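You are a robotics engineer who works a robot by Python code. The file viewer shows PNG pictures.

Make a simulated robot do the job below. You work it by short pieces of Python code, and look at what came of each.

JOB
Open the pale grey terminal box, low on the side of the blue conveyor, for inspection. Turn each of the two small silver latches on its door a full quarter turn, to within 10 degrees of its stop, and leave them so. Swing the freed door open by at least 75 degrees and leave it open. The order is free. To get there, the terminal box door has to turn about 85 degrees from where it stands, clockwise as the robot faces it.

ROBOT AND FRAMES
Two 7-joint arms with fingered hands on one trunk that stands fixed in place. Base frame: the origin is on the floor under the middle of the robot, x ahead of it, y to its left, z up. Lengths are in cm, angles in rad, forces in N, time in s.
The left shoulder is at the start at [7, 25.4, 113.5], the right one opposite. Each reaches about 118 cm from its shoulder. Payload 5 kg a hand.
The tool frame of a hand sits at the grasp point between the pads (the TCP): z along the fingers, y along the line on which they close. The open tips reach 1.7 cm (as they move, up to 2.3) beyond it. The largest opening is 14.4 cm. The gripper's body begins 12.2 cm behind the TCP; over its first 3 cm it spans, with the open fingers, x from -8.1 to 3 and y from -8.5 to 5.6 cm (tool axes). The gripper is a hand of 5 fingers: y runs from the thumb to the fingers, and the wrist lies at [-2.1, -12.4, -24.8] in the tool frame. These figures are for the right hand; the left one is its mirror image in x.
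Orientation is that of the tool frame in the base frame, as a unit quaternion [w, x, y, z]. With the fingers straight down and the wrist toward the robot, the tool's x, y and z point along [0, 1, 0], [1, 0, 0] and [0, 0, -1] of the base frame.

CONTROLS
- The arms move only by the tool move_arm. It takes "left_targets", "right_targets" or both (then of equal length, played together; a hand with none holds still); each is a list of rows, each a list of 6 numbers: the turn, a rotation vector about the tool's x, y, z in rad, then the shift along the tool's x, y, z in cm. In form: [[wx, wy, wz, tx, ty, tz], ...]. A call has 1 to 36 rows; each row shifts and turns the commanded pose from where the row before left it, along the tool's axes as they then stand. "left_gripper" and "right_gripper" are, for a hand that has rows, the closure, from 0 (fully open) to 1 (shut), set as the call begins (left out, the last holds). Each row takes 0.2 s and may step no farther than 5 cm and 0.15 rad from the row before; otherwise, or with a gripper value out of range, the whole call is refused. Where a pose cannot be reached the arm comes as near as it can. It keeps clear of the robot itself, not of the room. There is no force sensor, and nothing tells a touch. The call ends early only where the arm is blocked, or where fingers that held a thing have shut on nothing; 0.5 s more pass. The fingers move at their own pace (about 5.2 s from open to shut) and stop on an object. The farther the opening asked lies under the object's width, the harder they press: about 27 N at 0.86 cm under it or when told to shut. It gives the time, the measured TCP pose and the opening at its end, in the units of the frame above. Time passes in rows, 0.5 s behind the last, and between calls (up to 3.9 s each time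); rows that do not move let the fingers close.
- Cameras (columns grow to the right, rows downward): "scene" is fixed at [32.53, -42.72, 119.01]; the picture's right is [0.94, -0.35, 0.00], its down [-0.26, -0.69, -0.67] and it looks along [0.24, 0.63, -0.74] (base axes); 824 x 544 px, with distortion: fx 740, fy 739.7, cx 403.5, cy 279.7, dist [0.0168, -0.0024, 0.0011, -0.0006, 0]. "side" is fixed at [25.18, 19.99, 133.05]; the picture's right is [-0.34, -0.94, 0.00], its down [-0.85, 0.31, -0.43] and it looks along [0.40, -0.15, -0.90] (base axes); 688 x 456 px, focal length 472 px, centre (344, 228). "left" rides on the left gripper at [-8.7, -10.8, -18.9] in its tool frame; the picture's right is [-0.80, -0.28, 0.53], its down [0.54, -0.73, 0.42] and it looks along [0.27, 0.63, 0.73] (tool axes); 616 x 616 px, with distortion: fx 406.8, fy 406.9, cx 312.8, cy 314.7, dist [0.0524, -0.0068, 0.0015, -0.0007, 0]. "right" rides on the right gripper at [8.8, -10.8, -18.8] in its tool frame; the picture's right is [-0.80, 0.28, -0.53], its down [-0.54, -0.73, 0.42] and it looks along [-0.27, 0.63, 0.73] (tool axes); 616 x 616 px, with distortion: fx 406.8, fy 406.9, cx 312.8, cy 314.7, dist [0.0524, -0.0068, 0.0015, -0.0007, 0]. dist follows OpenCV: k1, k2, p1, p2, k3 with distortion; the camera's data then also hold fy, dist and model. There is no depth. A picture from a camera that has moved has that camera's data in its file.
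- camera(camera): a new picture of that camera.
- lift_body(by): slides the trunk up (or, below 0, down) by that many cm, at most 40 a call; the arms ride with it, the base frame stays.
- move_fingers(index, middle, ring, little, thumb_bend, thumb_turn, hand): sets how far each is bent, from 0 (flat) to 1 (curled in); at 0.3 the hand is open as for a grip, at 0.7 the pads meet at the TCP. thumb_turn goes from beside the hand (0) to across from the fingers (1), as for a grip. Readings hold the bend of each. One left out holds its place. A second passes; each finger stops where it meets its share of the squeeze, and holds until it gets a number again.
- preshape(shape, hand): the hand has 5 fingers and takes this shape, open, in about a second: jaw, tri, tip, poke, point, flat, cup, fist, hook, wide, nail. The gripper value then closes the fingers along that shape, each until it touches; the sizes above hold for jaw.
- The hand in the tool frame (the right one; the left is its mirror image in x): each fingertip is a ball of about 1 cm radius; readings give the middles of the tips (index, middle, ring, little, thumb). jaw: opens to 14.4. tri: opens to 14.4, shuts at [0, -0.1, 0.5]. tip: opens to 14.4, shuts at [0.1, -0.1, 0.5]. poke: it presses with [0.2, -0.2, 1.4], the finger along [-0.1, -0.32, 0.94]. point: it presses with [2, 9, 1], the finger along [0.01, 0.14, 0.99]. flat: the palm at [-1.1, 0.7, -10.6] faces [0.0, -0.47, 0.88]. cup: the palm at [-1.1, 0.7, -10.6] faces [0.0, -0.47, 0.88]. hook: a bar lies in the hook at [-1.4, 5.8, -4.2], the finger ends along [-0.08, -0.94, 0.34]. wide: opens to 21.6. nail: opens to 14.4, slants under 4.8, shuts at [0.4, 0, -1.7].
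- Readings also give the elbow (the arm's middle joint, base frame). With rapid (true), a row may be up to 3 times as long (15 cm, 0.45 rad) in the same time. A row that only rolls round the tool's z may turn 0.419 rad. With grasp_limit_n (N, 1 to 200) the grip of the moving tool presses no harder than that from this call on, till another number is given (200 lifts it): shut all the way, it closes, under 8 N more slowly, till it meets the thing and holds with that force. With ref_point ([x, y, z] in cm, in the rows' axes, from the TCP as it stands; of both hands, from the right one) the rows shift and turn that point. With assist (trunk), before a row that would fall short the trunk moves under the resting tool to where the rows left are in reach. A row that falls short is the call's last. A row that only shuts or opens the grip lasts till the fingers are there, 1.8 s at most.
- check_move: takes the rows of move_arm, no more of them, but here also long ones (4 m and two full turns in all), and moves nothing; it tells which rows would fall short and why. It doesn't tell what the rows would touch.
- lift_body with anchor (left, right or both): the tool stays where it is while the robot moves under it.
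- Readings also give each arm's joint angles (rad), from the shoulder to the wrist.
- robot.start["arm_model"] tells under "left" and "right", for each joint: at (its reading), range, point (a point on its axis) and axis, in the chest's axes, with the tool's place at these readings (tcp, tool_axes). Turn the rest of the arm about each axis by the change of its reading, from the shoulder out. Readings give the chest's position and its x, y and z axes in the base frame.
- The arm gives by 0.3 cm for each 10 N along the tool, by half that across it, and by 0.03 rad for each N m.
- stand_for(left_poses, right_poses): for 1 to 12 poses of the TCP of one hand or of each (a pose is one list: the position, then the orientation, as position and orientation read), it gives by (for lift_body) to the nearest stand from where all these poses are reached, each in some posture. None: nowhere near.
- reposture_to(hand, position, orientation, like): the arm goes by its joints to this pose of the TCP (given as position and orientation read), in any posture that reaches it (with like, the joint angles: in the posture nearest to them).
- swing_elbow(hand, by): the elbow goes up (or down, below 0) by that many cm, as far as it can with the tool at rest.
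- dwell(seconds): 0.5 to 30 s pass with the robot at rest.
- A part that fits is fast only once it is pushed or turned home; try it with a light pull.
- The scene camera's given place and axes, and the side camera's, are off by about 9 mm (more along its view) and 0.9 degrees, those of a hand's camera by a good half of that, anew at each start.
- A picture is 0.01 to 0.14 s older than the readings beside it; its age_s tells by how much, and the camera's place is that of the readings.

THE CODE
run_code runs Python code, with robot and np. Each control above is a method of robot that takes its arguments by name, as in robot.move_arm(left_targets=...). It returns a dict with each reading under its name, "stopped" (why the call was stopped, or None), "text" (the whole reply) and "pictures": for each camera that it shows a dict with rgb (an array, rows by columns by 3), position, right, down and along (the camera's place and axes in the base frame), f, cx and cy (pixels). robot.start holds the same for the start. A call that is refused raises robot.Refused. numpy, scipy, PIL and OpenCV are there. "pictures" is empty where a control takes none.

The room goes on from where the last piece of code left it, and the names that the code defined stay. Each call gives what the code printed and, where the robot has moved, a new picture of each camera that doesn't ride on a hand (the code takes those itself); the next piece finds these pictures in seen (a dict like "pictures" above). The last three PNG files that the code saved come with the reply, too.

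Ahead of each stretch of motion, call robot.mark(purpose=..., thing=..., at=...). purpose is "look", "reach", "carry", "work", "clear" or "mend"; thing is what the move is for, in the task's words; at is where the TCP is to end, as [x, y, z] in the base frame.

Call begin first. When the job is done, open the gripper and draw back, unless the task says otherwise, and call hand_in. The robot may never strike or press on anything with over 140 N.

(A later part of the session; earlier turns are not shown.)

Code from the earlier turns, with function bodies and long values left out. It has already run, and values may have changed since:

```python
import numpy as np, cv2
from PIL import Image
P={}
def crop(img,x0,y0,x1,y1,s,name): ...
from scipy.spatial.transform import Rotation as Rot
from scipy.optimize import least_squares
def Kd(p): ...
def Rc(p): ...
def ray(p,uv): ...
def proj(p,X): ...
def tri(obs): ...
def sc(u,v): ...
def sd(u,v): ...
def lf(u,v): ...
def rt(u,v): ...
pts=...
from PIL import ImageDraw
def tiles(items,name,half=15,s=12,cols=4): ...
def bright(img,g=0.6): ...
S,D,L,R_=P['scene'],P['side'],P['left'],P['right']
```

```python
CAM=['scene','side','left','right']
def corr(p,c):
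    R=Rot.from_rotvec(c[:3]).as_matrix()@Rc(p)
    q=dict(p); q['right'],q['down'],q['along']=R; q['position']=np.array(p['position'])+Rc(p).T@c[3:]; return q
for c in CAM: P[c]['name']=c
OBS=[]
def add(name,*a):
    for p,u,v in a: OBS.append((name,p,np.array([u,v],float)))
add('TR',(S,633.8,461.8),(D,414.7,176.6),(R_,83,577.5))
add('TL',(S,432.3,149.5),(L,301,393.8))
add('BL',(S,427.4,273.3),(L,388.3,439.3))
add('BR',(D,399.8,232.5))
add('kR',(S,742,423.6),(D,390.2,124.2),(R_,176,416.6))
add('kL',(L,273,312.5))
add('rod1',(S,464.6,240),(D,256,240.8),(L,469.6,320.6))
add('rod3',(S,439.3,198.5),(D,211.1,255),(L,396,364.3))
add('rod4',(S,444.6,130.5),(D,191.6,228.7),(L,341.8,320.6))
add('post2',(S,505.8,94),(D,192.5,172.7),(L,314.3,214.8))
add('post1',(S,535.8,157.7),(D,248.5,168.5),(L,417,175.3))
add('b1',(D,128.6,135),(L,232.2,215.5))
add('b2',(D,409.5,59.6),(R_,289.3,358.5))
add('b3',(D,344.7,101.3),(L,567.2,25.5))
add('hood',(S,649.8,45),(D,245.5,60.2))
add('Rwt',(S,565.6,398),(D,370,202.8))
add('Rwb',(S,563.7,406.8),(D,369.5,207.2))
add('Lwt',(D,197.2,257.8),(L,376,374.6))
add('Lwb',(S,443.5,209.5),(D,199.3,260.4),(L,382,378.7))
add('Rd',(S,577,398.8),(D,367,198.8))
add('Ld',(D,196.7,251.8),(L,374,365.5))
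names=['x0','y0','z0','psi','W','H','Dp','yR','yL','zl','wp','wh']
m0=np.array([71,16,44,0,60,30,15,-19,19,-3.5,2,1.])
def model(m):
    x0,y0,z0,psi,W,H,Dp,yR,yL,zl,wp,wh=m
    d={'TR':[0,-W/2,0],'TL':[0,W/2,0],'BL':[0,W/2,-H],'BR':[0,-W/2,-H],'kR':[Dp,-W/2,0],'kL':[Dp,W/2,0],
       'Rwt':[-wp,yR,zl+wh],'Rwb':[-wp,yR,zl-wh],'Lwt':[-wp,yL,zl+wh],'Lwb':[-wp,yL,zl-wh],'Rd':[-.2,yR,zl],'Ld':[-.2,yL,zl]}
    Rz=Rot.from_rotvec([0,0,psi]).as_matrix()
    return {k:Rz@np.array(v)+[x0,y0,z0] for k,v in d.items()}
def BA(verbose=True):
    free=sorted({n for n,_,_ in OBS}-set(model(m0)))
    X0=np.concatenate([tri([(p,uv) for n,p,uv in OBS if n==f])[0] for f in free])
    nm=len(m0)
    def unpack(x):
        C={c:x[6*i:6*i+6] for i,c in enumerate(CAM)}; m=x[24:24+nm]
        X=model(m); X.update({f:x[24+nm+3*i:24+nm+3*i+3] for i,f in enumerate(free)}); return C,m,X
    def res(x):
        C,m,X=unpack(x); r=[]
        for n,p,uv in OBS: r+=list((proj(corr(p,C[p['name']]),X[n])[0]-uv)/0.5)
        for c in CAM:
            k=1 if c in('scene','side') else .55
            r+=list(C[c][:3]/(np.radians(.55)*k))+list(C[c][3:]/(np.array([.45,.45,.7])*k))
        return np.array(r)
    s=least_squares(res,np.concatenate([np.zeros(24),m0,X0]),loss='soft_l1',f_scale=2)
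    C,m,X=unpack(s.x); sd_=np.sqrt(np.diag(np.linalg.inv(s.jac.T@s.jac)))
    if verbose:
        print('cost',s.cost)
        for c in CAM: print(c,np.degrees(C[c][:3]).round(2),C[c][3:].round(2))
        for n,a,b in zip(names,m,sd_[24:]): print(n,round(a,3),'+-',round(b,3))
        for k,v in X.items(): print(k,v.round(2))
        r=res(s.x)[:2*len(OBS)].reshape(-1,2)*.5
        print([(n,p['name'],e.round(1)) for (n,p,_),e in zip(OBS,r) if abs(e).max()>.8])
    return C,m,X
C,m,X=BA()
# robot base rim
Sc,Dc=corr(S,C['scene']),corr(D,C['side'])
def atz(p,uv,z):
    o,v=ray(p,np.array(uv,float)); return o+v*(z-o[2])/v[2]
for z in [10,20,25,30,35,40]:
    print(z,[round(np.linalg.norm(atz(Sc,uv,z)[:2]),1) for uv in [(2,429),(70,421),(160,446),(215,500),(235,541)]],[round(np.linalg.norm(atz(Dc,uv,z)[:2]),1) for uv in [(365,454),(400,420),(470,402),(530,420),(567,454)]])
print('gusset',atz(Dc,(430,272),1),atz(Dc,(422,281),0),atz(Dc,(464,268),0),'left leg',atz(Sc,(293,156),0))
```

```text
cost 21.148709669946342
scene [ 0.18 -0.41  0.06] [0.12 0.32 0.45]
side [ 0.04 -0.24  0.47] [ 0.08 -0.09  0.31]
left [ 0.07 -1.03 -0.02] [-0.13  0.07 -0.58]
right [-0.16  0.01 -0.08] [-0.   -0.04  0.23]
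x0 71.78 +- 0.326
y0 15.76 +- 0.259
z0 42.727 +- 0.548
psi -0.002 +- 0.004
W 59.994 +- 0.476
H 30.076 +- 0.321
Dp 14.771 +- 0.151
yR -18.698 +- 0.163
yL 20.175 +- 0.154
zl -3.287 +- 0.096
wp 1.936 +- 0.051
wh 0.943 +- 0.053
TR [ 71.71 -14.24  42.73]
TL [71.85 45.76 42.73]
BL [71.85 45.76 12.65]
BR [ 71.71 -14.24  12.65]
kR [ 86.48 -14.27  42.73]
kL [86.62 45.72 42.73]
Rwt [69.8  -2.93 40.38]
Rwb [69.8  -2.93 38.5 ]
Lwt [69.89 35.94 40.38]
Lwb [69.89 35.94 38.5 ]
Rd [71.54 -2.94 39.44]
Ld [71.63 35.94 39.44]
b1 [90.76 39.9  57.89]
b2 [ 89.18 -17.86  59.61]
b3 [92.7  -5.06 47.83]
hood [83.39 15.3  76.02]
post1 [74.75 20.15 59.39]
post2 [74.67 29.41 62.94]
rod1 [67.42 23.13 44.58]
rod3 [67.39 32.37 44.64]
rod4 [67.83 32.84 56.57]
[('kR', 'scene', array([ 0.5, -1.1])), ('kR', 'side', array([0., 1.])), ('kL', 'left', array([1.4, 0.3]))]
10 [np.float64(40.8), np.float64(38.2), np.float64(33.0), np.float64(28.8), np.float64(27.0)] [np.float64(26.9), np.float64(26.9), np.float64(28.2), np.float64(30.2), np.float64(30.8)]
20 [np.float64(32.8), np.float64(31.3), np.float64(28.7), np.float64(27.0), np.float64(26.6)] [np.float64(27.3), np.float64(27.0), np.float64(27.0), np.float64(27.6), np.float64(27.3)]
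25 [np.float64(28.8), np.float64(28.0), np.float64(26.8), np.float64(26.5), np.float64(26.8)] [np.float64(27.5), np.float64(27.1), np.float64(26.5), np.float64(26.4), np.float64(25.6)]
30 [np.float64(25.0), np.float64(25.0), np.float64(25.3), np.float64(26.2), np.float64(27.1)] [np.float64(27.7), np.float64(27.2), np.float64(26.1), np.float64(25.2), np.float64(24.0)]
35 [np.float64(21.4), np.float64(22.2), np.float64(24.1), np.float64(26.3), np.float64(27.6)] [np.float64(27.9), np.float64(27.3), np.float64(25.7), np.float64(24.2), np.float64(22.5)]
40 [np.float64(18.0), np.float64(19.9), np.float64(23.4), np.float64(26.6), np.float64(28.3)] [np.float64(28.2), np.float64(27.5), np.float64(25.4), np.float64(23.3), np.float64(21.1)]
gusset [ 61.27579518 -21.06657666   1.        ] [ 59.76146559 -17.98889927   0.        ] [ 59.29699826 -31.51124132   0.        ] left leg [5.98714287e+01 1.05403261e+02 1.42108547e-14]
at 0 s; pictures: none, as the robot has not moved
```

```python
AM=robot.start['arm_model']
def fk(h,q,chest=(0.5,0,113.3),full=False):
    a=AM[h]; R=np.eye(3); t=np.zeros(3); pts=[]
    for i in range(7):
        ax=np.array(a['axis'][i]);ax/=np.linalg.norm(ax); p=np.array(a['point'][i])
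        pts.append(R@p+t+chest)
        Ri=Rot.from_rotvec(ax*(q[i]-a['at'][i])).as_matrix()
        t=t+R@(p-Ri@p); R=R@Ri
    pos=R@np.array(a['tcp'])+t+chest; Rt=R@np.array(a['tool_axes']).T
    return (pos,Rt,np.array(pts)) if full else (pos,Rt)
def ik(h,p,R,q0,cz,w=0.3):
    rg=np.array(AM[h]['range']); q0=np.clip(q0,rg[:,0]+.021,rg[:,1]-.021)
    def f(q):
        pp,RR=fk(h,q,(0.5,0,cz))
        return np.r_[pp-p,30*Rot.from_matrix(RR@R.T).as_rotvec(),w*(q-q0)]
    s=least_squares(f,q0,bounds=(rg[:,0]+.02,rg[:,1]-.02))
    return s.x,np.linalg.norm(s.fun[:6])
R0=np.array([[0,-1,0],[0,0,-1],[1,0,0.]]).T   # thumb up, fingers toward the door
def Rphi(d): return Rot.from_rotvec([np.radians(d),0,0]).as_matrix()@R0
def quat(R): q=Rot.from_matrix(R).as_quat(); return [q[3],q[0],q[1],q[2]]
def Rq(q): return Rot.from_quat([q[1],q[2],q[3],q[0]]).as_matrix()
from scipy.spatial.transform import Slerp
def track(h,q,poses,cz,n=6,pr=True):
    p0,Ra=fk(h,q,(0.5,0,cz))
    for p1,Rb in poses:
        sl=Slerp([0,1],Rot.from_matrix([Ra,Rb])); em=0
        for s in np.linspace(0,1,n+1)[1:]:
            q,e=ik(h,p0+(np.array(p1)-p0)*s,sl(s).as_matrix(),q,cz); em=max(em,e)
        p0,Ra=np.array(p1,float),Rb
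        J=fk(h,q,(0.5,0,cz),True)[2]
        if pr: print(h,np.round(p1,0),q.round(2),'err',round(em,2),'elbow',J[3].round(0),'wrist',J[5].round(0))
    return q
qL=np.array(robot.start['left_joint angles']);qR=np.array(robot.start['right_joint angles'])
pL=np.array([70.1,35.9,39.4]);pR=np.array([70.1,-2.9,39.4])
for cz in [113.3,100,92]:
    print(cz)
    a=track('right',qR,[(pR-[10,0,-5],Rphi(-90)),(pR,Rphi(-90)),(pR,Rphi(-45)),(pR,Rphi(10))],cz)
    b=track('left',qL,[(pL-[10,0,-5],Rphi(90)),(pL,Rphi(90)),(pL,Rphi(135)),(pL,Rphi(190))],cz)
```

```text
113.3
right [60. -3. 44.] [-0.17 -0.12 -0.59  1.45 -1.57 -1.19  2.98] err 12.4 elbow [  2. -18.  67.] wrist [36.  7. 56.]
right [70. -3. 39.] [-0.04 -0.23 -0.4   1.25 -1.57 -0.99  2.98] err 14.38 elbow [  9. -14.  68.] wrist [45.  5. 54.]
right [70. -3. 39.] [-0.13 -0.38 -0.01  1.39 -0.97 -0.44  2.98] err 14.36 elbow [ 5. -8. 70.] wrist [45. -3. 54.]
right [70. -3. 39.] [-0.11 -0.38  0.04  1.31 -0.06 -0.28  2.98] err 9.46 elbow [ 6. -8. 70.] wrist [45. -4. 52.]
left [60. 36. 44.] [-0.22 -0.19  0.24  1.27  0.6   0.69  0.95] err 0.0 elbow [ 1. 17. 68.] wrist [35. 23. 42.]
left [70. 36. 39.] [ 0.07 -0.12  0.23  0.83  0.58  0.84  1.01] err 0.0 elbow [14. 21. 67.] wrist [45. 23. 37.]
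left [70. 36. 39.] [0.35 0.03 0.1  0.16 0.35 1.5  0.7 ] err 1.73 elbow [26. 27. 71.] wrist [44. 29. 31.]
left [70. 36. 39.] [ 0.34  0.16 -0.11  0.16  0.05  1.64 -0.01] err 3.74 elbow [26. 33. 71.] wrist [43. 39. 32.]
100
right [60. -3. 44.] [-0.13 -0.04 -0.75  1.61 -1.57 -1.38  2.98] err 6.56 elbow [  4. -21.  53.] wrist [35.  9. 49.]
right [70. -3. 39.] [-0.03 -0.17 -0.55  1.41 -1.57 -1.16  2.98] err 8.67 elbow [  9. -16.  54.] wrist [45.  7. 47.]
right [70. -3. 39.] [-0.18 -0.38 -0.19  1.65 -1.02 -0.69  2.98] err 9.03 elbow [ 3. -7. 57.] wrist [45.  0. 52.]
right [70. -3. 39.] [-0.2  -0.38 -0.06  1.69 -0.07 -0.58  2.98] err 6.97 elbow [ 2. -8. 57.] wrist [45. -6. 51.]
left [60. 36. 44.] [-0.31 -0.37  0.33  1.71  0.56  0.38  0.8 ] err 0.0 elbow [-3.  9. 57.] wrist [35. 23. 42.]
left [70. 36. 39.] [-0.07 -0.3   0.36  1.39  0.56  0.48  0.8 ] err 0.0 elbow [ 7. 13. 55.] wrist [45. 23. 37.]
left [70. 36. 39.] [-0.01 -0.09  0.24  1.09  0.22  0.99  0.59] err 0.0 elbow [10. 22. 53.] wrist [45. 29. 29.]
left [70. 36. 39.] [ 0.03  0.12  0.16  0.94 -0.17  1.25  0.11] err 0.0 elbow [12. 32. 54.] wrist [45. 40. 28.]
92
right [60. -3. 44.] [-0.08 -0.   -0.83  1.7  -1.57 -1.47  2.98] err 2.92 elbow [  6. -23.  45.] wrist [35.  9. 45.]
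right [70. -3. 39.] [-0.   -0.14 -0.62  1.5  -1.57 -1.25  2.98] err 5.21 elbow [ 10. -17.  46.] wrist [45.  8. 43.]
right [70. -3. 39.] [-0.18 -0.38 -0.28  1.77 -1.07 -0.84  2.98] err 6.01 elbow [ 3. -7. 49.] wrist [45.  2. 51.]
right [70. -3. 39.] [-0.21 -0.38 -0.1   1.87 -0.08 -0.75  2.98] err 5.4 elbow [ 2. -8. 49.] wrist [45. -7. 51.]
left [60. 36. 44.] [-0.35 -0.38  0.27  1.92  0.99  0.29  0.34] err 0.02 elbow [-5.  9. 50.] wrist [35. 23. 42.]
left [70. 36. 39.] [-0.14 -0.29  0.27  1.63  0.97  0.4   0.38] err 0.0 elbow [ 4. 13. 47.] wrist [45. 23. 37.]
left [70. 36. 39.] [-0.12  0.01  0.06  1.39  0.54  0.85  0.34] err 0.0 elbow [ 5. 26. 45.] wrist [45. 29. 29.]
left [70. 36. 39.] [-0.09  0.26 -0.03  1.28  0.1   1.03 -0.02] err 0.0 elbow [ 7. 37. 47.] wrist [45. 40. 28.]
at 0 s; pictures: none, as the robot has not moved
```

```python
def ik2(h,p,R,q0,cz,q2,w=0.02,free=False):
    rg=np.array(AM[h]['range']).copy()
    if free: rg[4]=[-9,9];rg[6]=[-9,9]
    q0=np.clip(q0,rg[:,0]+.021,rg[:,1]-.021)
    def f(q):
        pp,RR=fk(h,q,(0.5,0,cz))
        return np.r_[pp-p,30*Rot.from_matrix(RR@R.T).as_rotvec(),w*(q-q0),1.0*(q[1]-q2)]
    s=least_squares(f,q0,bounds=(rg[:,0]+.02,rg[:,1]-.02))
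    return s.x,np.linalg.norm(s.fun[:6])
for cz in [105,95]:
  for q2 in [0.1,0.5]:
    print('cz',cz,'q2',q2)
    q=np.array([0.3,q2,-1,1.2,1.2,0.8,0])
    for ph in [-180,-135,-90,-60,-30,0,15]:
        q,e=ik2('right',pR,Rphi(ph),q,cz,q2,free=True); J=fk('right',q,(0.5,0,cz),True)[2]
        print(' R',ph,q.round(2),round(e,2),J[3].round(0))
    q=np.array([0.1,q2,0,1.2,0,1,0])
    for ph in [190,135,90,60,30,0,-45,-90]:
        q,e=ik2('left',pL,Rphi(ph),q,cz,q2,free=True); J=fk('left',q,(0.5,0,cz),True)[2]
        print(' L',ph,q.round(2),round(e,2),J[3].round(0))
```

```text
cz 105 q2 0.1
 R -180 [ 0.45 -0.02 -1.55  0.45  1.47  1.74 -0.47] 0.01 [ 27. -21.  63.]
 R -135 [ 0.46 -0.19 -1.57  0.3   1.95  1.79  0.23] 0.06 [ 27. -13.  65.]
 R -90 [ 0.51 -0.03 -1.57  0.82  2.35  1.76  0.62] 0.01 [ 30. -21.  64.]
 R -60 [ 0.54  0.09 -1.54  1.12  2.57  1.66  0.93] 0.0 [ 31. -26.  65.]
 R -30 [ 0.2   0.1  -0.95  1.36  2.32  1.22  0.93] 0.0 [ 19. -27.  60.]
 R 0 [ 0.05  0.1  -0.7   1.52  2.51  0.85  1.01] 0.0 [ 12. -28.  58.]
 R 15 [-0.01  0.1  -0.6   1.56  2.68  0.67  1.02] 0.0 [ 10. -28.  58.]
 L 190 [ 0.16  0.1   0.25  0.63 -0.28  1.45  0.1 ] 0.0 [18. 31. 60.]
 L 135 [ 0.07  0.1  -0.14  0.83  0.65  1.22  0.46] 0.0 [14. 29. 59.]
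 L 90 [-0.06  0.1  -0.2   1.22  1.29  0.89  0.56] 0.0 [ 8. 29. 58.]
 L 60 [-0.12  0.1  -0.15  1.44  1.82  0.69  0.48] 0.0 [ 5. 29. 58.]
 L 30 [-0.16  0.1  -0.05  1.6   2.53  0.56  0.22] 0.0 [ 3. 30. 59.]
 L 0 [-0.17  0.1   0.08  1.66  3.36  0.57 -0.13] 0.0 [ 3. 30. 59.]
 L -45 [-0.13  0.1   0.28  1.54  4.35  0.8  -0.41] 0.0 [ 5. 31. 59.]
 L -90 [-0.03  0.1   0.4   1.23  4.99  1.1  -0.36] 0.0 [ 9. 31. 59.]
cz 105 q2 0.5
 R -180 [ 0.45 -0.01 -1.57  0.46  1.48  1.74 -0.47] 0.05 [ 28. -21.  63.]
 R -135 [ 0.46 -0.18 -1.57  0.32  1.95  1.79  0.22] 0.12 [ 27. -13.  65.]
 R -90 [ 0.51 -0.03 -1.57  0.82  2.35  1.76  0.63] 0.02 [ 30. -21.  64.]
 R -60 [ 0.55  0.09 -1.57  1.12  2.59  1.67  0.95] 0.01 [ 32. -26.  65.]
 R -30 [ 0.6   0.23 -1.57  1.36  2.77  1.47  1.3 ] 0.01 [ 33. -33.  67.]
 R 0 [ 0.62  0.37 -1.57  1.52  2.81  1.18  1.7 ] 0.0 [ 33. -39.  69.]
 R 15 [ 0.62  0.43 -1.57  1.56  2.77  1.    1.94] 0.0 [ 33. -42.  69.]
 L 190 [ 0.41  0.47 -1.43  0.63  1.32  1.69 -0.31] 0.0 [25. 43. 66.]
 L 135 [ 0.46  0.44 -1.56  0.83  1.96  1.75  0.32] 0.0 [27. 42. 66.]
 L 90 [ 0.25  0.5  -1.08  1.22  2.03  1.43  0.61] 0.0 [19. 45. 64.]
 L 60 [ 0.08  0.5  -0.77  1.44  2.19  1.13  0.73] 0.0 [13. 46. 63.]
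 L 30 [-0.04  0.5  -0.54  1.6   2.5   0.84  0.79] 0.0 [ 9. 46. 63.]
 L 0 [-0.12  0.5  -0.35  1.66  3.02  0.55  0.7 ] 0.0 [ 6. 47. 63.]
 L -45 [-0.15  0.5  -0.17  1.54  4.63  0.38 -0.23] 0.0 [ 4. 47. 64.]
 L -90 [-0.06  0.5  -0.21  1.23  5.79  0.76 -0.7 ] 0.0 [ 8. 47. 64.]
cz 95 q2 0.1
 R -180 [ 0.13  0.1  -0.76  1.08  0.73  1.27 -0.62] 0.0 [ 16. -28.  49.]
 R -135 [ 0.37  0.1  -1.26  1.03  1.59  1.73 -0.22] 0.0 [ 25. -27.  52.]
 R -90 [ 0.41  0.1  -1.3   1.23  2.08  1.78  0.29] 0.0 [ 27. -27.  53.]
 R -60 [ 0.29  0.1  -1.07  1.43  2.18  1.57  0.52] 0.0 [ 22. -27.  51.]
 R -30 [ 0.16  0.1  -0.86  1.62  2.35  1.32  0.69] 0.0 [ 17. -27.  49.]
 R 0 [ 0.04  0.1  -0.67  1.76  2.61  1.03  0.82] 0.0 [ 12. -28.  48.]
 R 15 [-0.01  0.1  -0.58  1.8   2.79  0.87  0.86] 0.0 [  9. -28.  48.]
 L 190 [-0.05  0.1   0.2   1.16 -0.21  1.12  0.16] 0.0 [ 9. 31. 48.]
 L 135 [-0.09  0.1  -0.07  1.28  0.69  0.97  0.29] 0.0 [ 6. 30. 48.]
 L 90 [-0.15  0.1  -0.15  1.55  1.48  0.81  0.25] 0.0 [ 4. 29. 48.]
 L 60 [-0.17  0.1  -0.12  1.72  2.07  0.75  0.14] 0.0 [ 3. 30. 49.]
 L 30 [-0.19  0.1  -0.03  1.85  2.71  0.75  0.  ] 0.0 [ 2. 30. 49.]
 L 0 [-0.18  0.1   0.11  1.89  3.34  0.8  -0.09] 0.0 [ 2. 30. 49.]
 L -45 [-0.15  0.1   0.3   1.79  4.18  0.92 -0.15] 0.0 [ 4. 31. 49.]
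 L -90 [-0.09  0.1   0.39  1.53  4.89  1.05 -0.1 ] 0.0 [ 6. 31. 49.]
cz 95 q2 0.5
 R -180 [ 0.51  0.26 -1.57  1.09  1.47  1.66 -0.83] 0.01 [ 29. -34.  55.]
 R -135 [ 0.52  0.12 -1.57  1.03  1.88  1.89 -0.19] 0.01 [ 30. -28.  55.]
 R -90 [ 0.58  0.12 -1.57  1.23  2.35  1.92  0.41] 0.01 [ 33. -28.  56.]
 R -60 [ 0.64  0.19 -1.57  1.43  2.64  1.83  0.81] 0.01 [ 35. -31.  58.]
 R -30 [ 0.69  0.3  -1.57  1.62  2.86  1.64  1.21] 0.01 [ 36. -36.  60.]
 R 0 [ 0.72  0.43 -1.57  1.76  2.93  1.33  1.62] 0.0 [ 36. -42.  62.]
 R 15 [ 0.69  0.5  -1.53  1.8   2.9   1.14  1.81] 0.0 [ 34. -45.  62.]
 L 190 [ 0.02  0.5  -0.49  1.16  0.62  1.21 -0.31] 0.0 [11. 46. 53.]
 L 135 [ 0.09  0.5  -0.76  1.28  1.4   1.38  0.04] 0.0 [14. 46. 53.]
 L 90 [ 0.04  0.5  -0.71  1.55  1.91  1.28  0.31] 0.0 [12. 46. 53.]
 L 60 [-0.02  0.5  -0.57  1.72  2.25  1.14  0.45] 0.0 [ 9. 46. 53.]
 L 30 [-0.1   0.5  -0.4   1.85  2.66  0.95  0.53] 0.0 [ 6. 47. 53.]
 L 0 [-0.16  0.5  -0.23  1.89  3.17  0.75  0.52] 0.0 [ 4. 47. 54.]
 L -45 [-0.2   0.5  -0.05  1.79  4.28  0.53  0.16] 0.0 [ 2. 48. 54.]
 L -90 [-0.17  0.5  -0.05  1.53  5.5   0.66 -0.36] 0.0 [ 4. 48. 54.]
at 0 s; pictures: none, as the robot has not moved
```

```python
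def rows_from(p0,Ra,poses):
    rows=[]
    for p1,Rb in poses:
        rows.append(list(np.r_[Rot.from_matrix(Ra.T@Rb).as_rotvec(),Ra.T@(np.array(p1)-p0)])); p0,Ra=np.array(p1,float),Rb
    return [[float(x) for x in r] for r in rows]
st=robot.start
def pose(st,h): return np.array(st[h+'_position']),Rq(st[h+'_orientation'])
qg,e=ik2('right',np.array([61,-2.9,54.4]),Rphi(-90),np.array([0.4,0.1,-1.3,1.2,2.08,1.7,0.3]),113.3,0.05); print(qg.round(2),e)
path=[]
for s in np.linspace(0,1,25)[1:]:
    q=qR+(qg-qR)*s; p,R,J=fk('right',q,(0.5,0,112.8),True); path.append((p,R))
    print(p.round(1),'fing',(p+R@[0,9,1]).round(0),'thumb',(p+R@[0,-9,1]).round(0),'wrist',J[5].round(0))
rows=rows_from(*pose(st,'right'),path)
r=robot.check_move(right_targets=rows); print(r)
```

```text
[ 0.11  0.05 -1.05  1.29  1.72  1.65  0.27] 3.0667566533656464e-05
[ 80.7 -12.3  66.6] fing [ 90. -11.  66.] thumb [ 72. -13.  65.] wrist [ 68. -18.  91.]
[79.8 -7.7 65.2] fing [89. -6. 65.] thumb [71. -9. 64.] wrist [ 68. -17.  89.]
[78.8 -3.3 64.3] fing [88. -1. 64.] thumb [70. -5. 63.] wrist [ 67. -16.  86.]
[77.7  0.8 63.9] fing [86.  4. 64.] thumb [69. -1. 62.] wrist [ 67. -15.  84.]
[76.6  4.6 63.9] fing [85.  8. 64.] thumb [68.  3. 62.] wrist [ 66. -14.  82.]
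[75.6  8.  64.3] fing [84. 11. 65.] thumb [67.  6. 62.] wrist [ 65. -13.  80.]
[74.7 11.  65. ] fing [83. 14. 67.] thumb [66.  9. 62.] wrist [ 64. -11.  78.]
[74.  13.4 65.9] fing [82. 16. 68.] thumb [66. 12. 63.] wrist [ 63. -10.  76.]
[73.4 15.4 66.9] fing [82. 18. 69.] thumb [65. 15. 63.] wrist [62. -9. 74.]
[73.1 16.8 68. ] fing [81. 19. 71.] thumb [65. 17. 64.] wrist [61. -8. 72.]
[72.9 17.6 68.9] fing [81. 19. 72.] thumb [65. 18. 65.] wrist [60. -7. 70.]
[73.  17.9 69.8] fing [81. 18. 73.] thumb [65. 20. 66.] wrist [58. -6. 68.]
[73.1 17.7 70.3] fing [81. 17. 74.] thumb [65. 20. 67.] wrist [57. -4. 66.]
[73.3 17.1 70.6] fing [82. 15. 74.] thumb [66. 21. 67.] wrist [55. -3. 64.]
[73.4 15.9 70.5] fing [81. 13. 74.] thumb [66. 20. 67.] wrist [54. -2. 63.]
[73.5 14.5 69.9] fing [81. 11. 73.] thumb [67. 20. 67.] wrist [52. -1. 61.]
[73.3 12.6 69. ] fing [81.  8. 71.] thumb [67. 19. 67.] wrist [50.  1. 60.]
[72.9 10.6 67.6] fing [80.  5. 70.] thumb [68. 18. 66.] wrist [48.  2. 58.]
[72.2  8.4 65.9] fing [78.  2. 67.] thumb [68. 16. 65.] wrist [46.  3. 57.]
[71.   6.  63.8] fing [76. -1. 65.] thumb [67. 14. 63.] wrist [44.  4. 56.]
[69.3  3.7 61.5] fing [74. -4. 62.] thumb [67. 12. 61.] wrist [42.  6. 55.]
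[67.1  1.3 59. ] fing [70. -7. 59.] thumb [66. 10. 59.] wrist [40.  7. 54.]
[64.3 -0.9 56.4] fing [ 66. -10.  57.] thumb [64.  8. 56.] wrist [38.  8. 53.]
[61.  -2.9 53.9] fing [ 62. -12.  54.] thumb [62.  6. 54.] wrist [36. 10. 52.]
{'stopped': None, 'text': 'every row is in reach\nright fingertips at the last pose, as now bent (base frame): [[61.5, -10.9, 54.8], [61.6, -11.0, 52.3], [61.0, -11.1, 50.0], [58.4, -10.8, 47.8], [61.3, 5.5, 53.9]]', 'every row is in reach': '', 'right fingertips at the last pose, as now bent (base frame)': [[61.5, -10.9, 54.8], [61.6, -11.0, 52.3], [61.0, -11.1, 50.0], [58.4, -10.8, 47.8], [61.3, 5.5, 53.9]], 'pictures': {}}
at 0 s; pictures: scene, side
```

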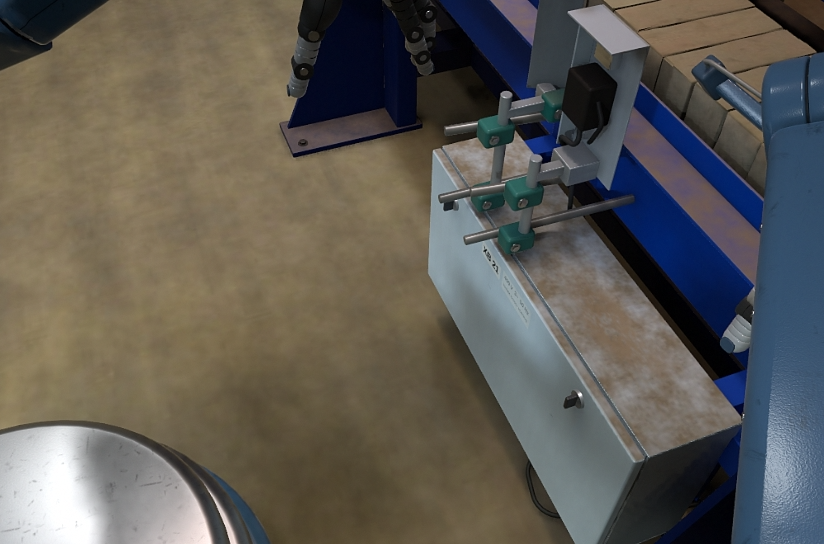

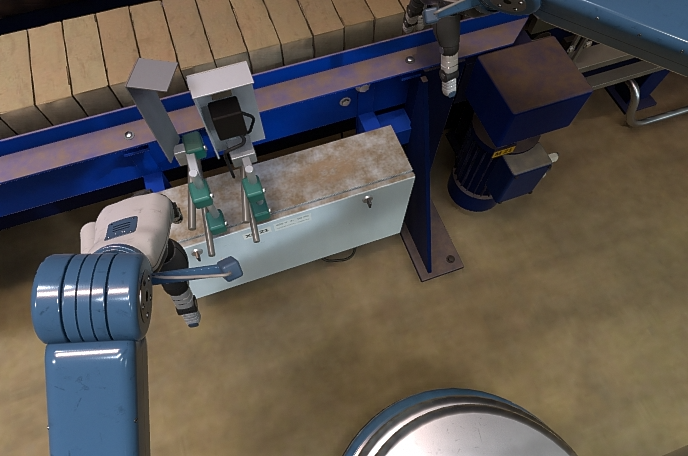

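```python
def smooth(s): return s*s*(3-2*s)
def guided(h,qa,qb,pos_fn,cz,n,ease=True):
    out=[];qs=[]
    for s in np.linspace(0,1,n+1)[1:]:
        if ease: s=0.5*s+0.5*smooth(s)
        qn=qa+(qb-qa)*s; p=pos_fn(s)
        f=lambda x: np.r_[fk(h,np.r_[x,qn[4:]],(0.5,0,cz))[0]-p,0.5*(x-qn[:4])]
        q=np.r_[least_squares(f,qn[:4]).x,qn[4:]]
        out.append((p,fk(h,q,(0.5,0,cz))[1])); qs.append(q)
    return out,qs
def bez(*P_):
    P_=[np.array(p,float) for p in P_]
    def f(s):
        Q=P_
        while len(Q)>1: Q=[a+(b-a)*s for a,b in zip(Q[:-1],Q[1:])]
        return Q[0]
    return f
def ortho(R): return Rot.from_matrix(R).as_matrix()
p0,Ra=pose(st,'right'); pg=np.array([62,-2.9,54.4])
qg,e=ik2('right',pg,Rphi(-90),np.array([0.4,0.1,-1.3,1.2,2.08,1.7,0.3]),113.3,0.1); print(qg.round(2),e)
path,qs=guided('right',qR,qg,bez(p0,[68,-11,68],pg),112.8,24)
path=[(p,ortho(R)) for p,R in path]; path[-1]=(pg,Rphi(-90))
for (p,R),q in zip(path,qs):
    J=fk('right',q,(0.5,0,112.8),True)[2]
    print(p.round(1),'z',R[:,2].round(2),'little',(p+R@[-8,6,0]).round(0),'elbow',J[3].round(0),'wrist',J[5].round(0),q.round(2))
rows=rows_from(p0,Ra,path); A=np.array(rows); print(np.linalg.norm(A[:,:3],axis=1).max(),np.linalg.norm(A[:,:3],axis=1).sum(),np.linalg.norm(A[:,3:],axis=1).max())
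ext=[(pg+[8,0,0],Rphi(-90))]+[(pg+[8,0,0],Rphi(a)) for a in (-70,-50,-30,-10,10)]
print(robot.check_move(right_targets=rows_from(p0,Ra,path+ext))['text'])
sl=Slerp([0,1],Rot.from_matrix([Ra,Rphi(-90)])); f=bez(p0,[68,-11,68],pg)
path2=[(f(s),sl(s).as_matrix()) for s in np.linspace(0,1,21)[1:]]
print(robot.check_move(right_targets=rows_from(p0,Ra,path2+ext))['text'])
```

```text
[ 0.25  0.1  -1.24  1.27  1.92  1.78  0.31] 1.6292818115476744e-05
[ 80.8 -16.9  68.3] z [ 0.02  0.05 -1.  ] little [ 87. -25.  68.] elbow [ 38. -52.  89.] wrist [ 68. -21.  93.] [ 0.86  0.66 -1.03  1.71  0.56 -1.22  0.9 ]
[ 80.1 -16.5  68.2] z [ 0.04  0.1  -0.99] little [ 87. -24.  68.] elbow [ 37. -53.  89.] wrist [ 67. -22.  92.] [ 0.84  0.69 -1.03  1.74  0.6  -1.13  0.88]
[ 79.3 -16.1  68.2] z [ 0.05  0.17 -0.98] little [ 86. -23.  67.] elbow [ 35. -55.  89.] wrist [ 66. -24.  91.] [ 0.82  0.73 -1.03  1.76  0.65 -1.03  0.86]
[ 78.3 -15.6  68. ] z [ 0.06  0.24 -0.97] little [ 86. -22.  67.] elbow [ 34. -56.  89.] wrist [ 65. -26.  90.] [ 0.8   0.77 -1.03  1.78  0.7  -0.92  0.84]
[ 77.3 -15.1  67.9] z [ 0.07  0.33 -0.94] little [ 85. -21.  66.] elbow [ 32. -57.  89.] wrist [ 64. -28.  89.] [ 0.77  0.81 -1.03  1.79  0.75 -0.8   0.81]
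[ 76.3 -14.6  67.6] z [ 0.08  0.41 -0.91] little [ 84. -20.  66.] elbow [ 31. -58.  89.] wrist [ 63. -29.  87.] [ 0.73  0.84 -1.03  1.79  0.81 -0.67  0.79]
[ 75.2 -14.   67.3] z [ 0.09  0.51 -0.86] little [ 83. -19.  65.] elbow [ 29. -59.  89.] wrist [ 62. -31.  85.] [ 0.7   0.87 -1.03  1.79  0.88 -0.53  0.76]
[ 74.1 -13.3  67. ] z [ 0.1  0.6 -0.8] little [ 82. -18.  64.] elbow [ 28. -60.  89.] wrist [ 61. -32.  82.] [ 0.65  0.89 -1.04  1.78  0.94 -0.38  0.73]
[ 73.  -12.7  66.5] z [ 0.13  0.69 -0.72] little [ 81. -17.  63.] elbow [ 26. -60.  88.] wrist [ 59. -33.  79.] [ 0.61  0.9  -1.05  1.77  1.01 -0.23  0.7 ]
[ 72. -12.  66.] z [ 0.16  0.76 -0.63] little [ 80. -16.  63.] elbow [ 25. -60.  87.] wrist [ 57. -33.  76.] [ 0.55  0.9  -1.06  1.75  1.08 -0.07  0.67]
[ 70.9 -11.3  65.4] z [ 0.2   0.83 -0.52] little [ 79. -16.  61.] elbow [ 24. -60.  86.] wrist [ 55. -33.  72.] [ 0.5   0.89 -1.07  1.74  1.15  0.09  0.64]
[ 69.9 -10.5  64.7] z [ 0.26  0.88 -0.41] little [ 78. -15.  60.] elbow [ 22. -59.  84.] wrist [ 53. -32.  68.] [ 0.44  0.86 -1.08  1.72  1.22  0.25  0.61]
[68.9 -9.8 63.9] z [ 0.34  0.9  -0.29] little [ 76. -14.  59.] elbow [ 21. -58.  82.] wrist [ 50. -30.  64.] [ 0.38  0.82 -1.09  1.7   1.3   0.41  0.58]
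[67.9 -9.  63.1] z [ 0.43  0.89 -0.17] little [ 75. -14.  58.] elbow [ 20. -56.  79.] wrist [ 47. -27.  61.] [ 0.32  0.77 -1.1   1.68  1.37  0.56  0.55]
[67.  -8.3 62.2] z [ 0.53  0.85 -0.07] little [ 74. -13.  56.] elbow [ 19. -53.  77.] wrist [ 44. -24.  58.] [ 0.27  0.7  -1.11  1.65  1.44  0.72  0.51]
[66.2 -7.5 61.3] z [0.63 0.78 0.02] little [ 72. -12.  55.] elbow [ 18. -50.  75.] wrist [ 42. -19.  56.] [ 0.23  0.63 -1.13  1.63  1.51  0.87  0.48]
[65.4 -6.8 60.3] z [0.72 0.69 0.07] little [ 71. -12.  53.] elbow [ 17. -47.  73.] wrist [ 40. -15.  54.] [ 0.21  0.55 -1.14  1.6   1.57  1.02  0.46]
[64.7 -6.1 59.4] z [0.81 0.58 0.1 ] little [ 69. -11.  52.] elbow [ 17. -44.  71.] wrist [ 38. -10.  53.] [ 0.19  0.48 -1.16  1.57  1.64  1.16  0.43]
[64.1 -5.4 58.4] z [0.88 0.47 0.11] little [ 68. -11.  51.] elbow [ 17. -41.  70.] wrist [37. -6. 53.] [ 0.19  0.4  -1.17  1.54  1.7   1.29  0.4 ]
[63.6 -4.8 57.5] z [0.93 0.36 0.1 ] little [ 66. -10.  50.] elbow [ 17. -37.  69.] wrist [36. -2. 53.] [ 0.19  0.33 -1.19  1.5   1.75  1.41  0.38]
[63.1 -4.2 56.6] z [0.96 0.25 0.08] little [ 65. -10.  48.] elbow [ 17. -34.  68.] wrist [36.  2. 53.] [ 0.2   0.26 -1.21  1.45  1.8   1.52  0.36]
[62.6 -3.7 55.8] z [0.99 0.16 0.06] little [64. -9. 48.] elbow [ 18. -32.  68.] wrist [36.  5. 53.] [ 0.21  0.2  -1.22  1.4   1.85  1.62  0.34]
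[62.3 -3.3 55. ] z [1.   0.07 0.03] little [63. -9. 47.] elbow [ 19. -29.  68.] wrist [37.  7. 53.] [ 0.23  0.15 -1.23  1.35  1.89  1.71  0.32]
[62.  -2.9 54.4] z [1. 0. 0.] little [62. -9. 46.] elbow [ 20. -27.  68.] wrist [37. 10. 52.] [ 0.24  0.11 -1.24  1.29  1.92  1.78  0.31]
0.16436802401859898 2.862988239986475 1.4605788183444166
every row is in reach
right fingertips at the last pose, as now bent (base frame): [[70.5, -2.3, 46.3], [70.6, 0.2, 46.6], [70.0, 2.5, 46.9], [67.4, 4.6, 47.6], [70.3, -4.2, 62.6]]
right hand would fall short: row 18, 19, 20, 21, 22, 23, 24, 25, 26 (row 18: joint 7 at its end (1 is at the shoulder); short by 1.3 cm and 0.087 rad; another posture of the arm reaches the last pose; with assist the robot looks for a place from which the rows are in reach)
right fingertips at the last pose, as now bent (base frame): [[70.5, -2.3, 46.3], [70.6, 0.2, 46.6], [70.0, 2.5, 46.9], [67.4, 4.6, 47.6], [70.3, -4.2, 62.6]]
at 0 s; pictures: scene, side
```

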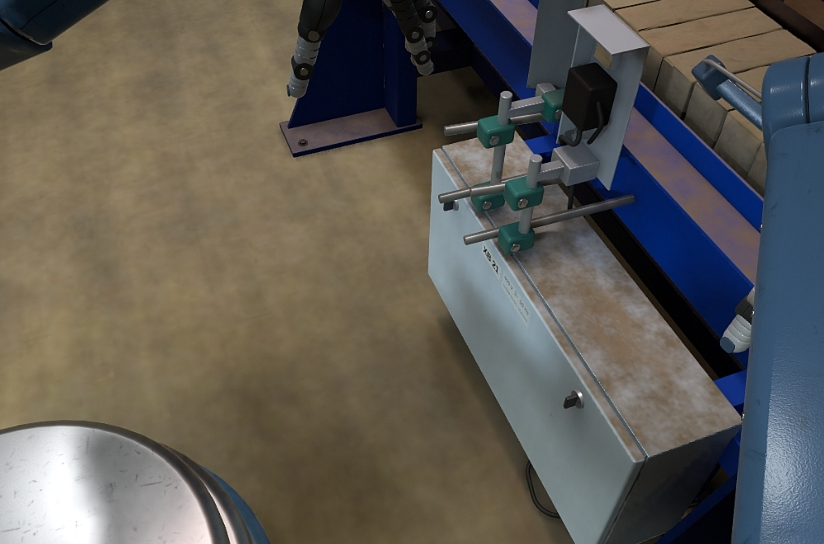

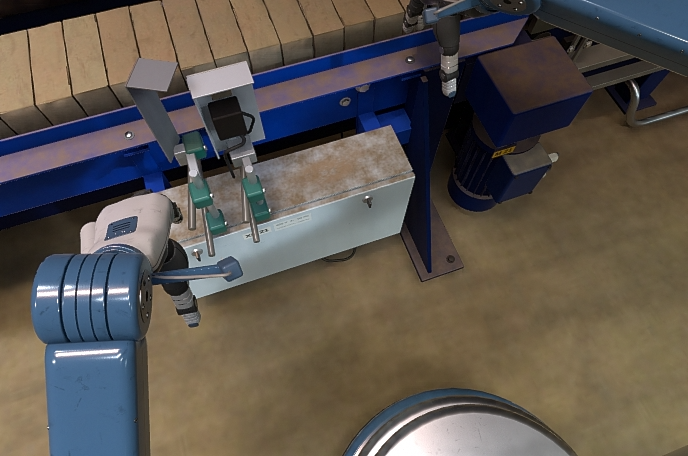

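```python
def show(st,hs=('left','right')):
    print('t',st['t'],'stopped',st['stopped'],'chest',st['chest position'])
    for h in hs:
        p,R=pose(st,h)
        print(h,p,'z',R[:,2].round(3),'y',R[:,1].round(3),'gap',st[h+'_finger_gap'],'\n  q',st[h+'_joint angles'],'elbow',st[h+'_elbow'],'\n  bend',st[h+'_bend'],'tips',st[h+'_fingertips'])
path,qs=guided('right',qR,qg,bez(p0,[68,-11,69],pg),112.8,28)
path=[(p,ortho(R)) for p,R in path]; path[-1]=(pg,Rphi(-90))
rows=rows_from(p0,Ra,path); print(np.linalg.norm(np.array(rows)[:,:3],axis=1).max())
t=robot.check_move(right_targets=rows_from(p0,Ra,path+ext))['text']; print(t)
if t.startswith('every'):
    robot.mark(purpose='reach',thing='right silver latch',at=[69.8,-2.9,39.4])
    st=robot.preshape(shape='tip',hand='right'); show(st,['right'])
    st=robot.move_arm(right_targets=rows,right_gripper=0.82); show(st)
    print(st['text'])
```

```text
0.14172319261186422
every row is in reach
right fingertips at the last pose, as now bent (base frame): [[70.5, -2.3, 46.3], [70.6, 0.2, 46.7], [70.0, 2.5, 47.0], [67.4, 4.6, 47.6], [70.3, -4.2, 62.6]]
t 0.9 stopped None chest [0.51, -0.04, 113.46]
right [ 81.39 -17.1   68.39] z [-0.001 -0.001 -1.   ] y [ 1.    -0.    -0.001] gap 13.99 
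  q [0.876, 0.623, -1.03, 1.689, 0.529, -1.292, 0.913] elbow [38.78, -50.19, 89.35] 
  bend [0.32, 0.9, 0.94, 0.92, 0.31, 0.97] tips [[0.12, 7.56, 0.53], [-1.37, -0.56, -6.04], [-3.59, -1.03, -7.52], [-5.24, -1.36, -7.97], [0.01, -8.33, 0.32]]
t 7.6 stopped None chest [0.33, 0.16, 113.42]
left [56.72 33.9  67.13] z [ 0.    -0.003 -1.   ] y [1. 0. 0.] gap 14.35 
  q [-0.073, 0.49, 0.014, 2.283, 0.374, -1.508, 0.304] elbow [7.66, 47.49, 71.82] 
  bend [0.3, 0.3, 0.3, 0.3, 0.3, 0.97] tips [[-0.97, 8.1, 0.51], [1.65, 8.16, 0.6], [3.94, 8.27, 0.09], [6.08, 8.0, -2.61], [-0.08, -8.25, 0.26]]
right [62.08 -2.58 54.24] z [1. 0. 0.] y [ 0.    -1.    -0.003] gap 3.01 
  q [0.017, -0.037, -0.846, 1.272, 1.539, 1.497, 0.265] elbow [9.83, -21.06, 67.02] 
  bend [0.63, 0.93, 0.95, 0.96, 0.63, 1.0] tips [[0.93, 2.21, 0.58], [-1.98, -0.49, -6.64], [-3.6, -0.98, -7.81], [-5.17, -1.19, -8.69], [0.01, -2.38, 0.46]]
t: 7.6
left_position: [56.72, 33.9, 67.13]
left_orientation: [0.001, 0.707, 0.707, -0.001]
left_finger_gap: 14.35
left_shape: jaw
left_bend: [0.3, 0.3, 0.3, 0.3, 0.3, 0.97]
left_fingertips: [[-0.97, 8.1, 0.51], [1.65, 8.16, 0.6], [3.94, 8.27, 0.09], [6.08, 8.0, -2.61], [-0.08, -8.25, 0.26]]
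left_joint angles: [-0.073, 0.49, 0.014, 2.283, 0.374, -1.508, 0.304]
left_elbow: [7.66, 47.49, 71.82]
right_position: [62.08, -2.58, 54.24]
right_orientation: [-0.001, 0.707, -0.001, 0.707]
right_finger_gap: 3.01
right_shape: tip
right_bend: [0.63, 0.93, 0.95, 0.96, 0.63, 1.0]
right_fingertips: [[0.93, 2.21, 0.58], [-1.98, -0.49, -6.64], [-3.6, -0.98, -7.81], [-5.17, -1.19, -8.69], [0.01, -2.38, 0.46]]
right_joint angles: [0.017, -0.037, -0.846, 1.272, 1.539, 1.497, 0.265]
right_elbow: [9.83, -21.06, 67.02]
right joints allow a turn about the tool's z of: [4.189, -3.84]
trunk travel left (down, up): [-23.2, 70.8]
chest position: [0.33, 0.16, 113.42]
chest axes: [[1.0, 0.0, -0.0029], [0.0, 1.0, -0.0018], [0.0029, 0.0018, 1.0]]
at 8 s; pictures: scene, side
```

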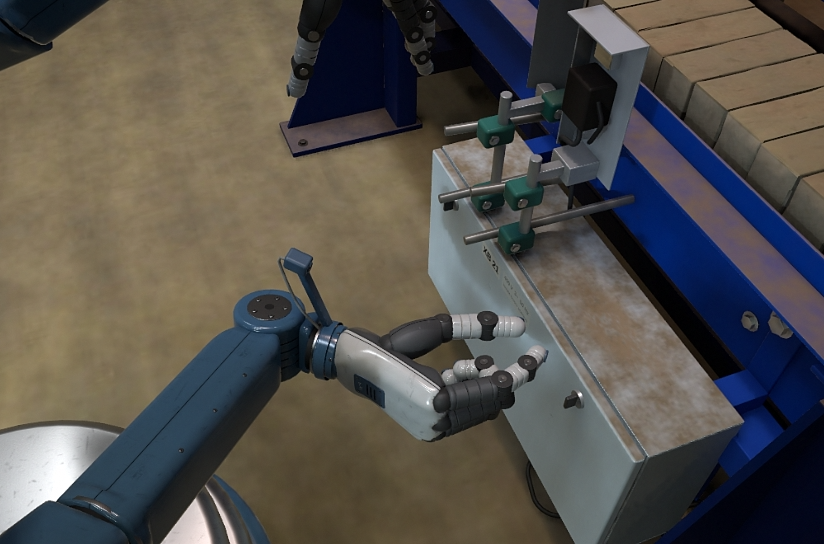

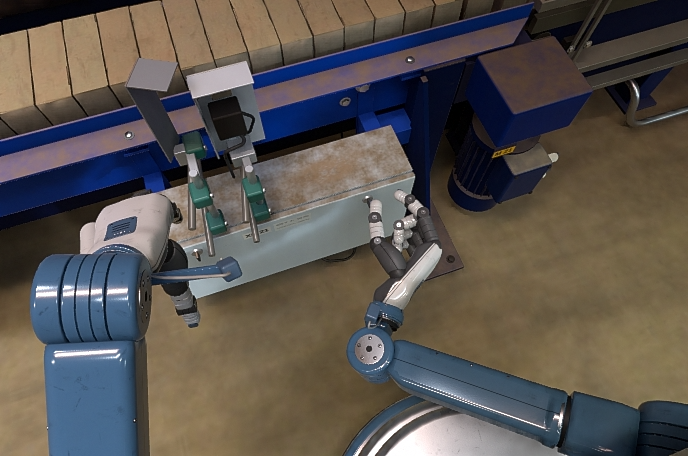

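```python
SH={}
def snap(tag,cams=('scene','side','left','right')):
    d={}
    for c in cams:
        r=robot.camera(camera=c); d[c]=r['pictures'][c]; d[c]['name']=c
    d['st']=r; SH[tag]=d; return d
d=snap('r1'); print(d['st'].keys())
Image.fromarray(d['right']['rgb']).resize((1232,1232),Image.BICUBIC).save('a.png')
st=robot.lift_body(by=-15,anchor='left'); show(st)
d=snap('r2')
Image.fromarray(d['right']['rgb']).resize((1232,1232),Image.BICUBIC).save('b.png')
```

```text
dict_keys(['stopped', 'text', 'taken', 'pictures'])
t 9.2 stopped None chest [0.28, 0.27, 106.61]
left [56.55 33.87 67.29] z [ 0.    -0.003 -1.   ] y [1. 0. 0.] gap 14.35 
  q [0.033, 0.518, 0.038, 2.356, 0.443, -1.677, 0.335] elbow [11.88, 48.62, 65.99] 
  bend [0.3, 0.3, 0.3, 0.3, 0.3, 0.97] tips [[-0.97, 8.1, 0.51], [1.65, 8.16, 0.6], [3.94, 8.27, 0.09], [6.08, 8.0, -2.61], [-0.08, -8.25, 0.26]]
right [62.04 -2.72 47.75] z [1. 0. 0.] y [ 0.    -1.    -0.003] gap 3.03 
  q [0.017, -0.035, -0.848, 1.279, 1.541, 1.499, 0.262] elbow [10.37, -21.08, 60.38] 
  bend [0.63, 0.93, 0.95, 0.96, 0.63, 1.0] tips [[0.93, 2.21, 0.58], [-1.98, -0.49, -6.64], [-3.6, -0.98, -7.81], [-5.17, -1.19, -8.69], [0.01, -2.38, 0.46]]
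at 9 s; pictures: scene, side, a.png, b.png
```

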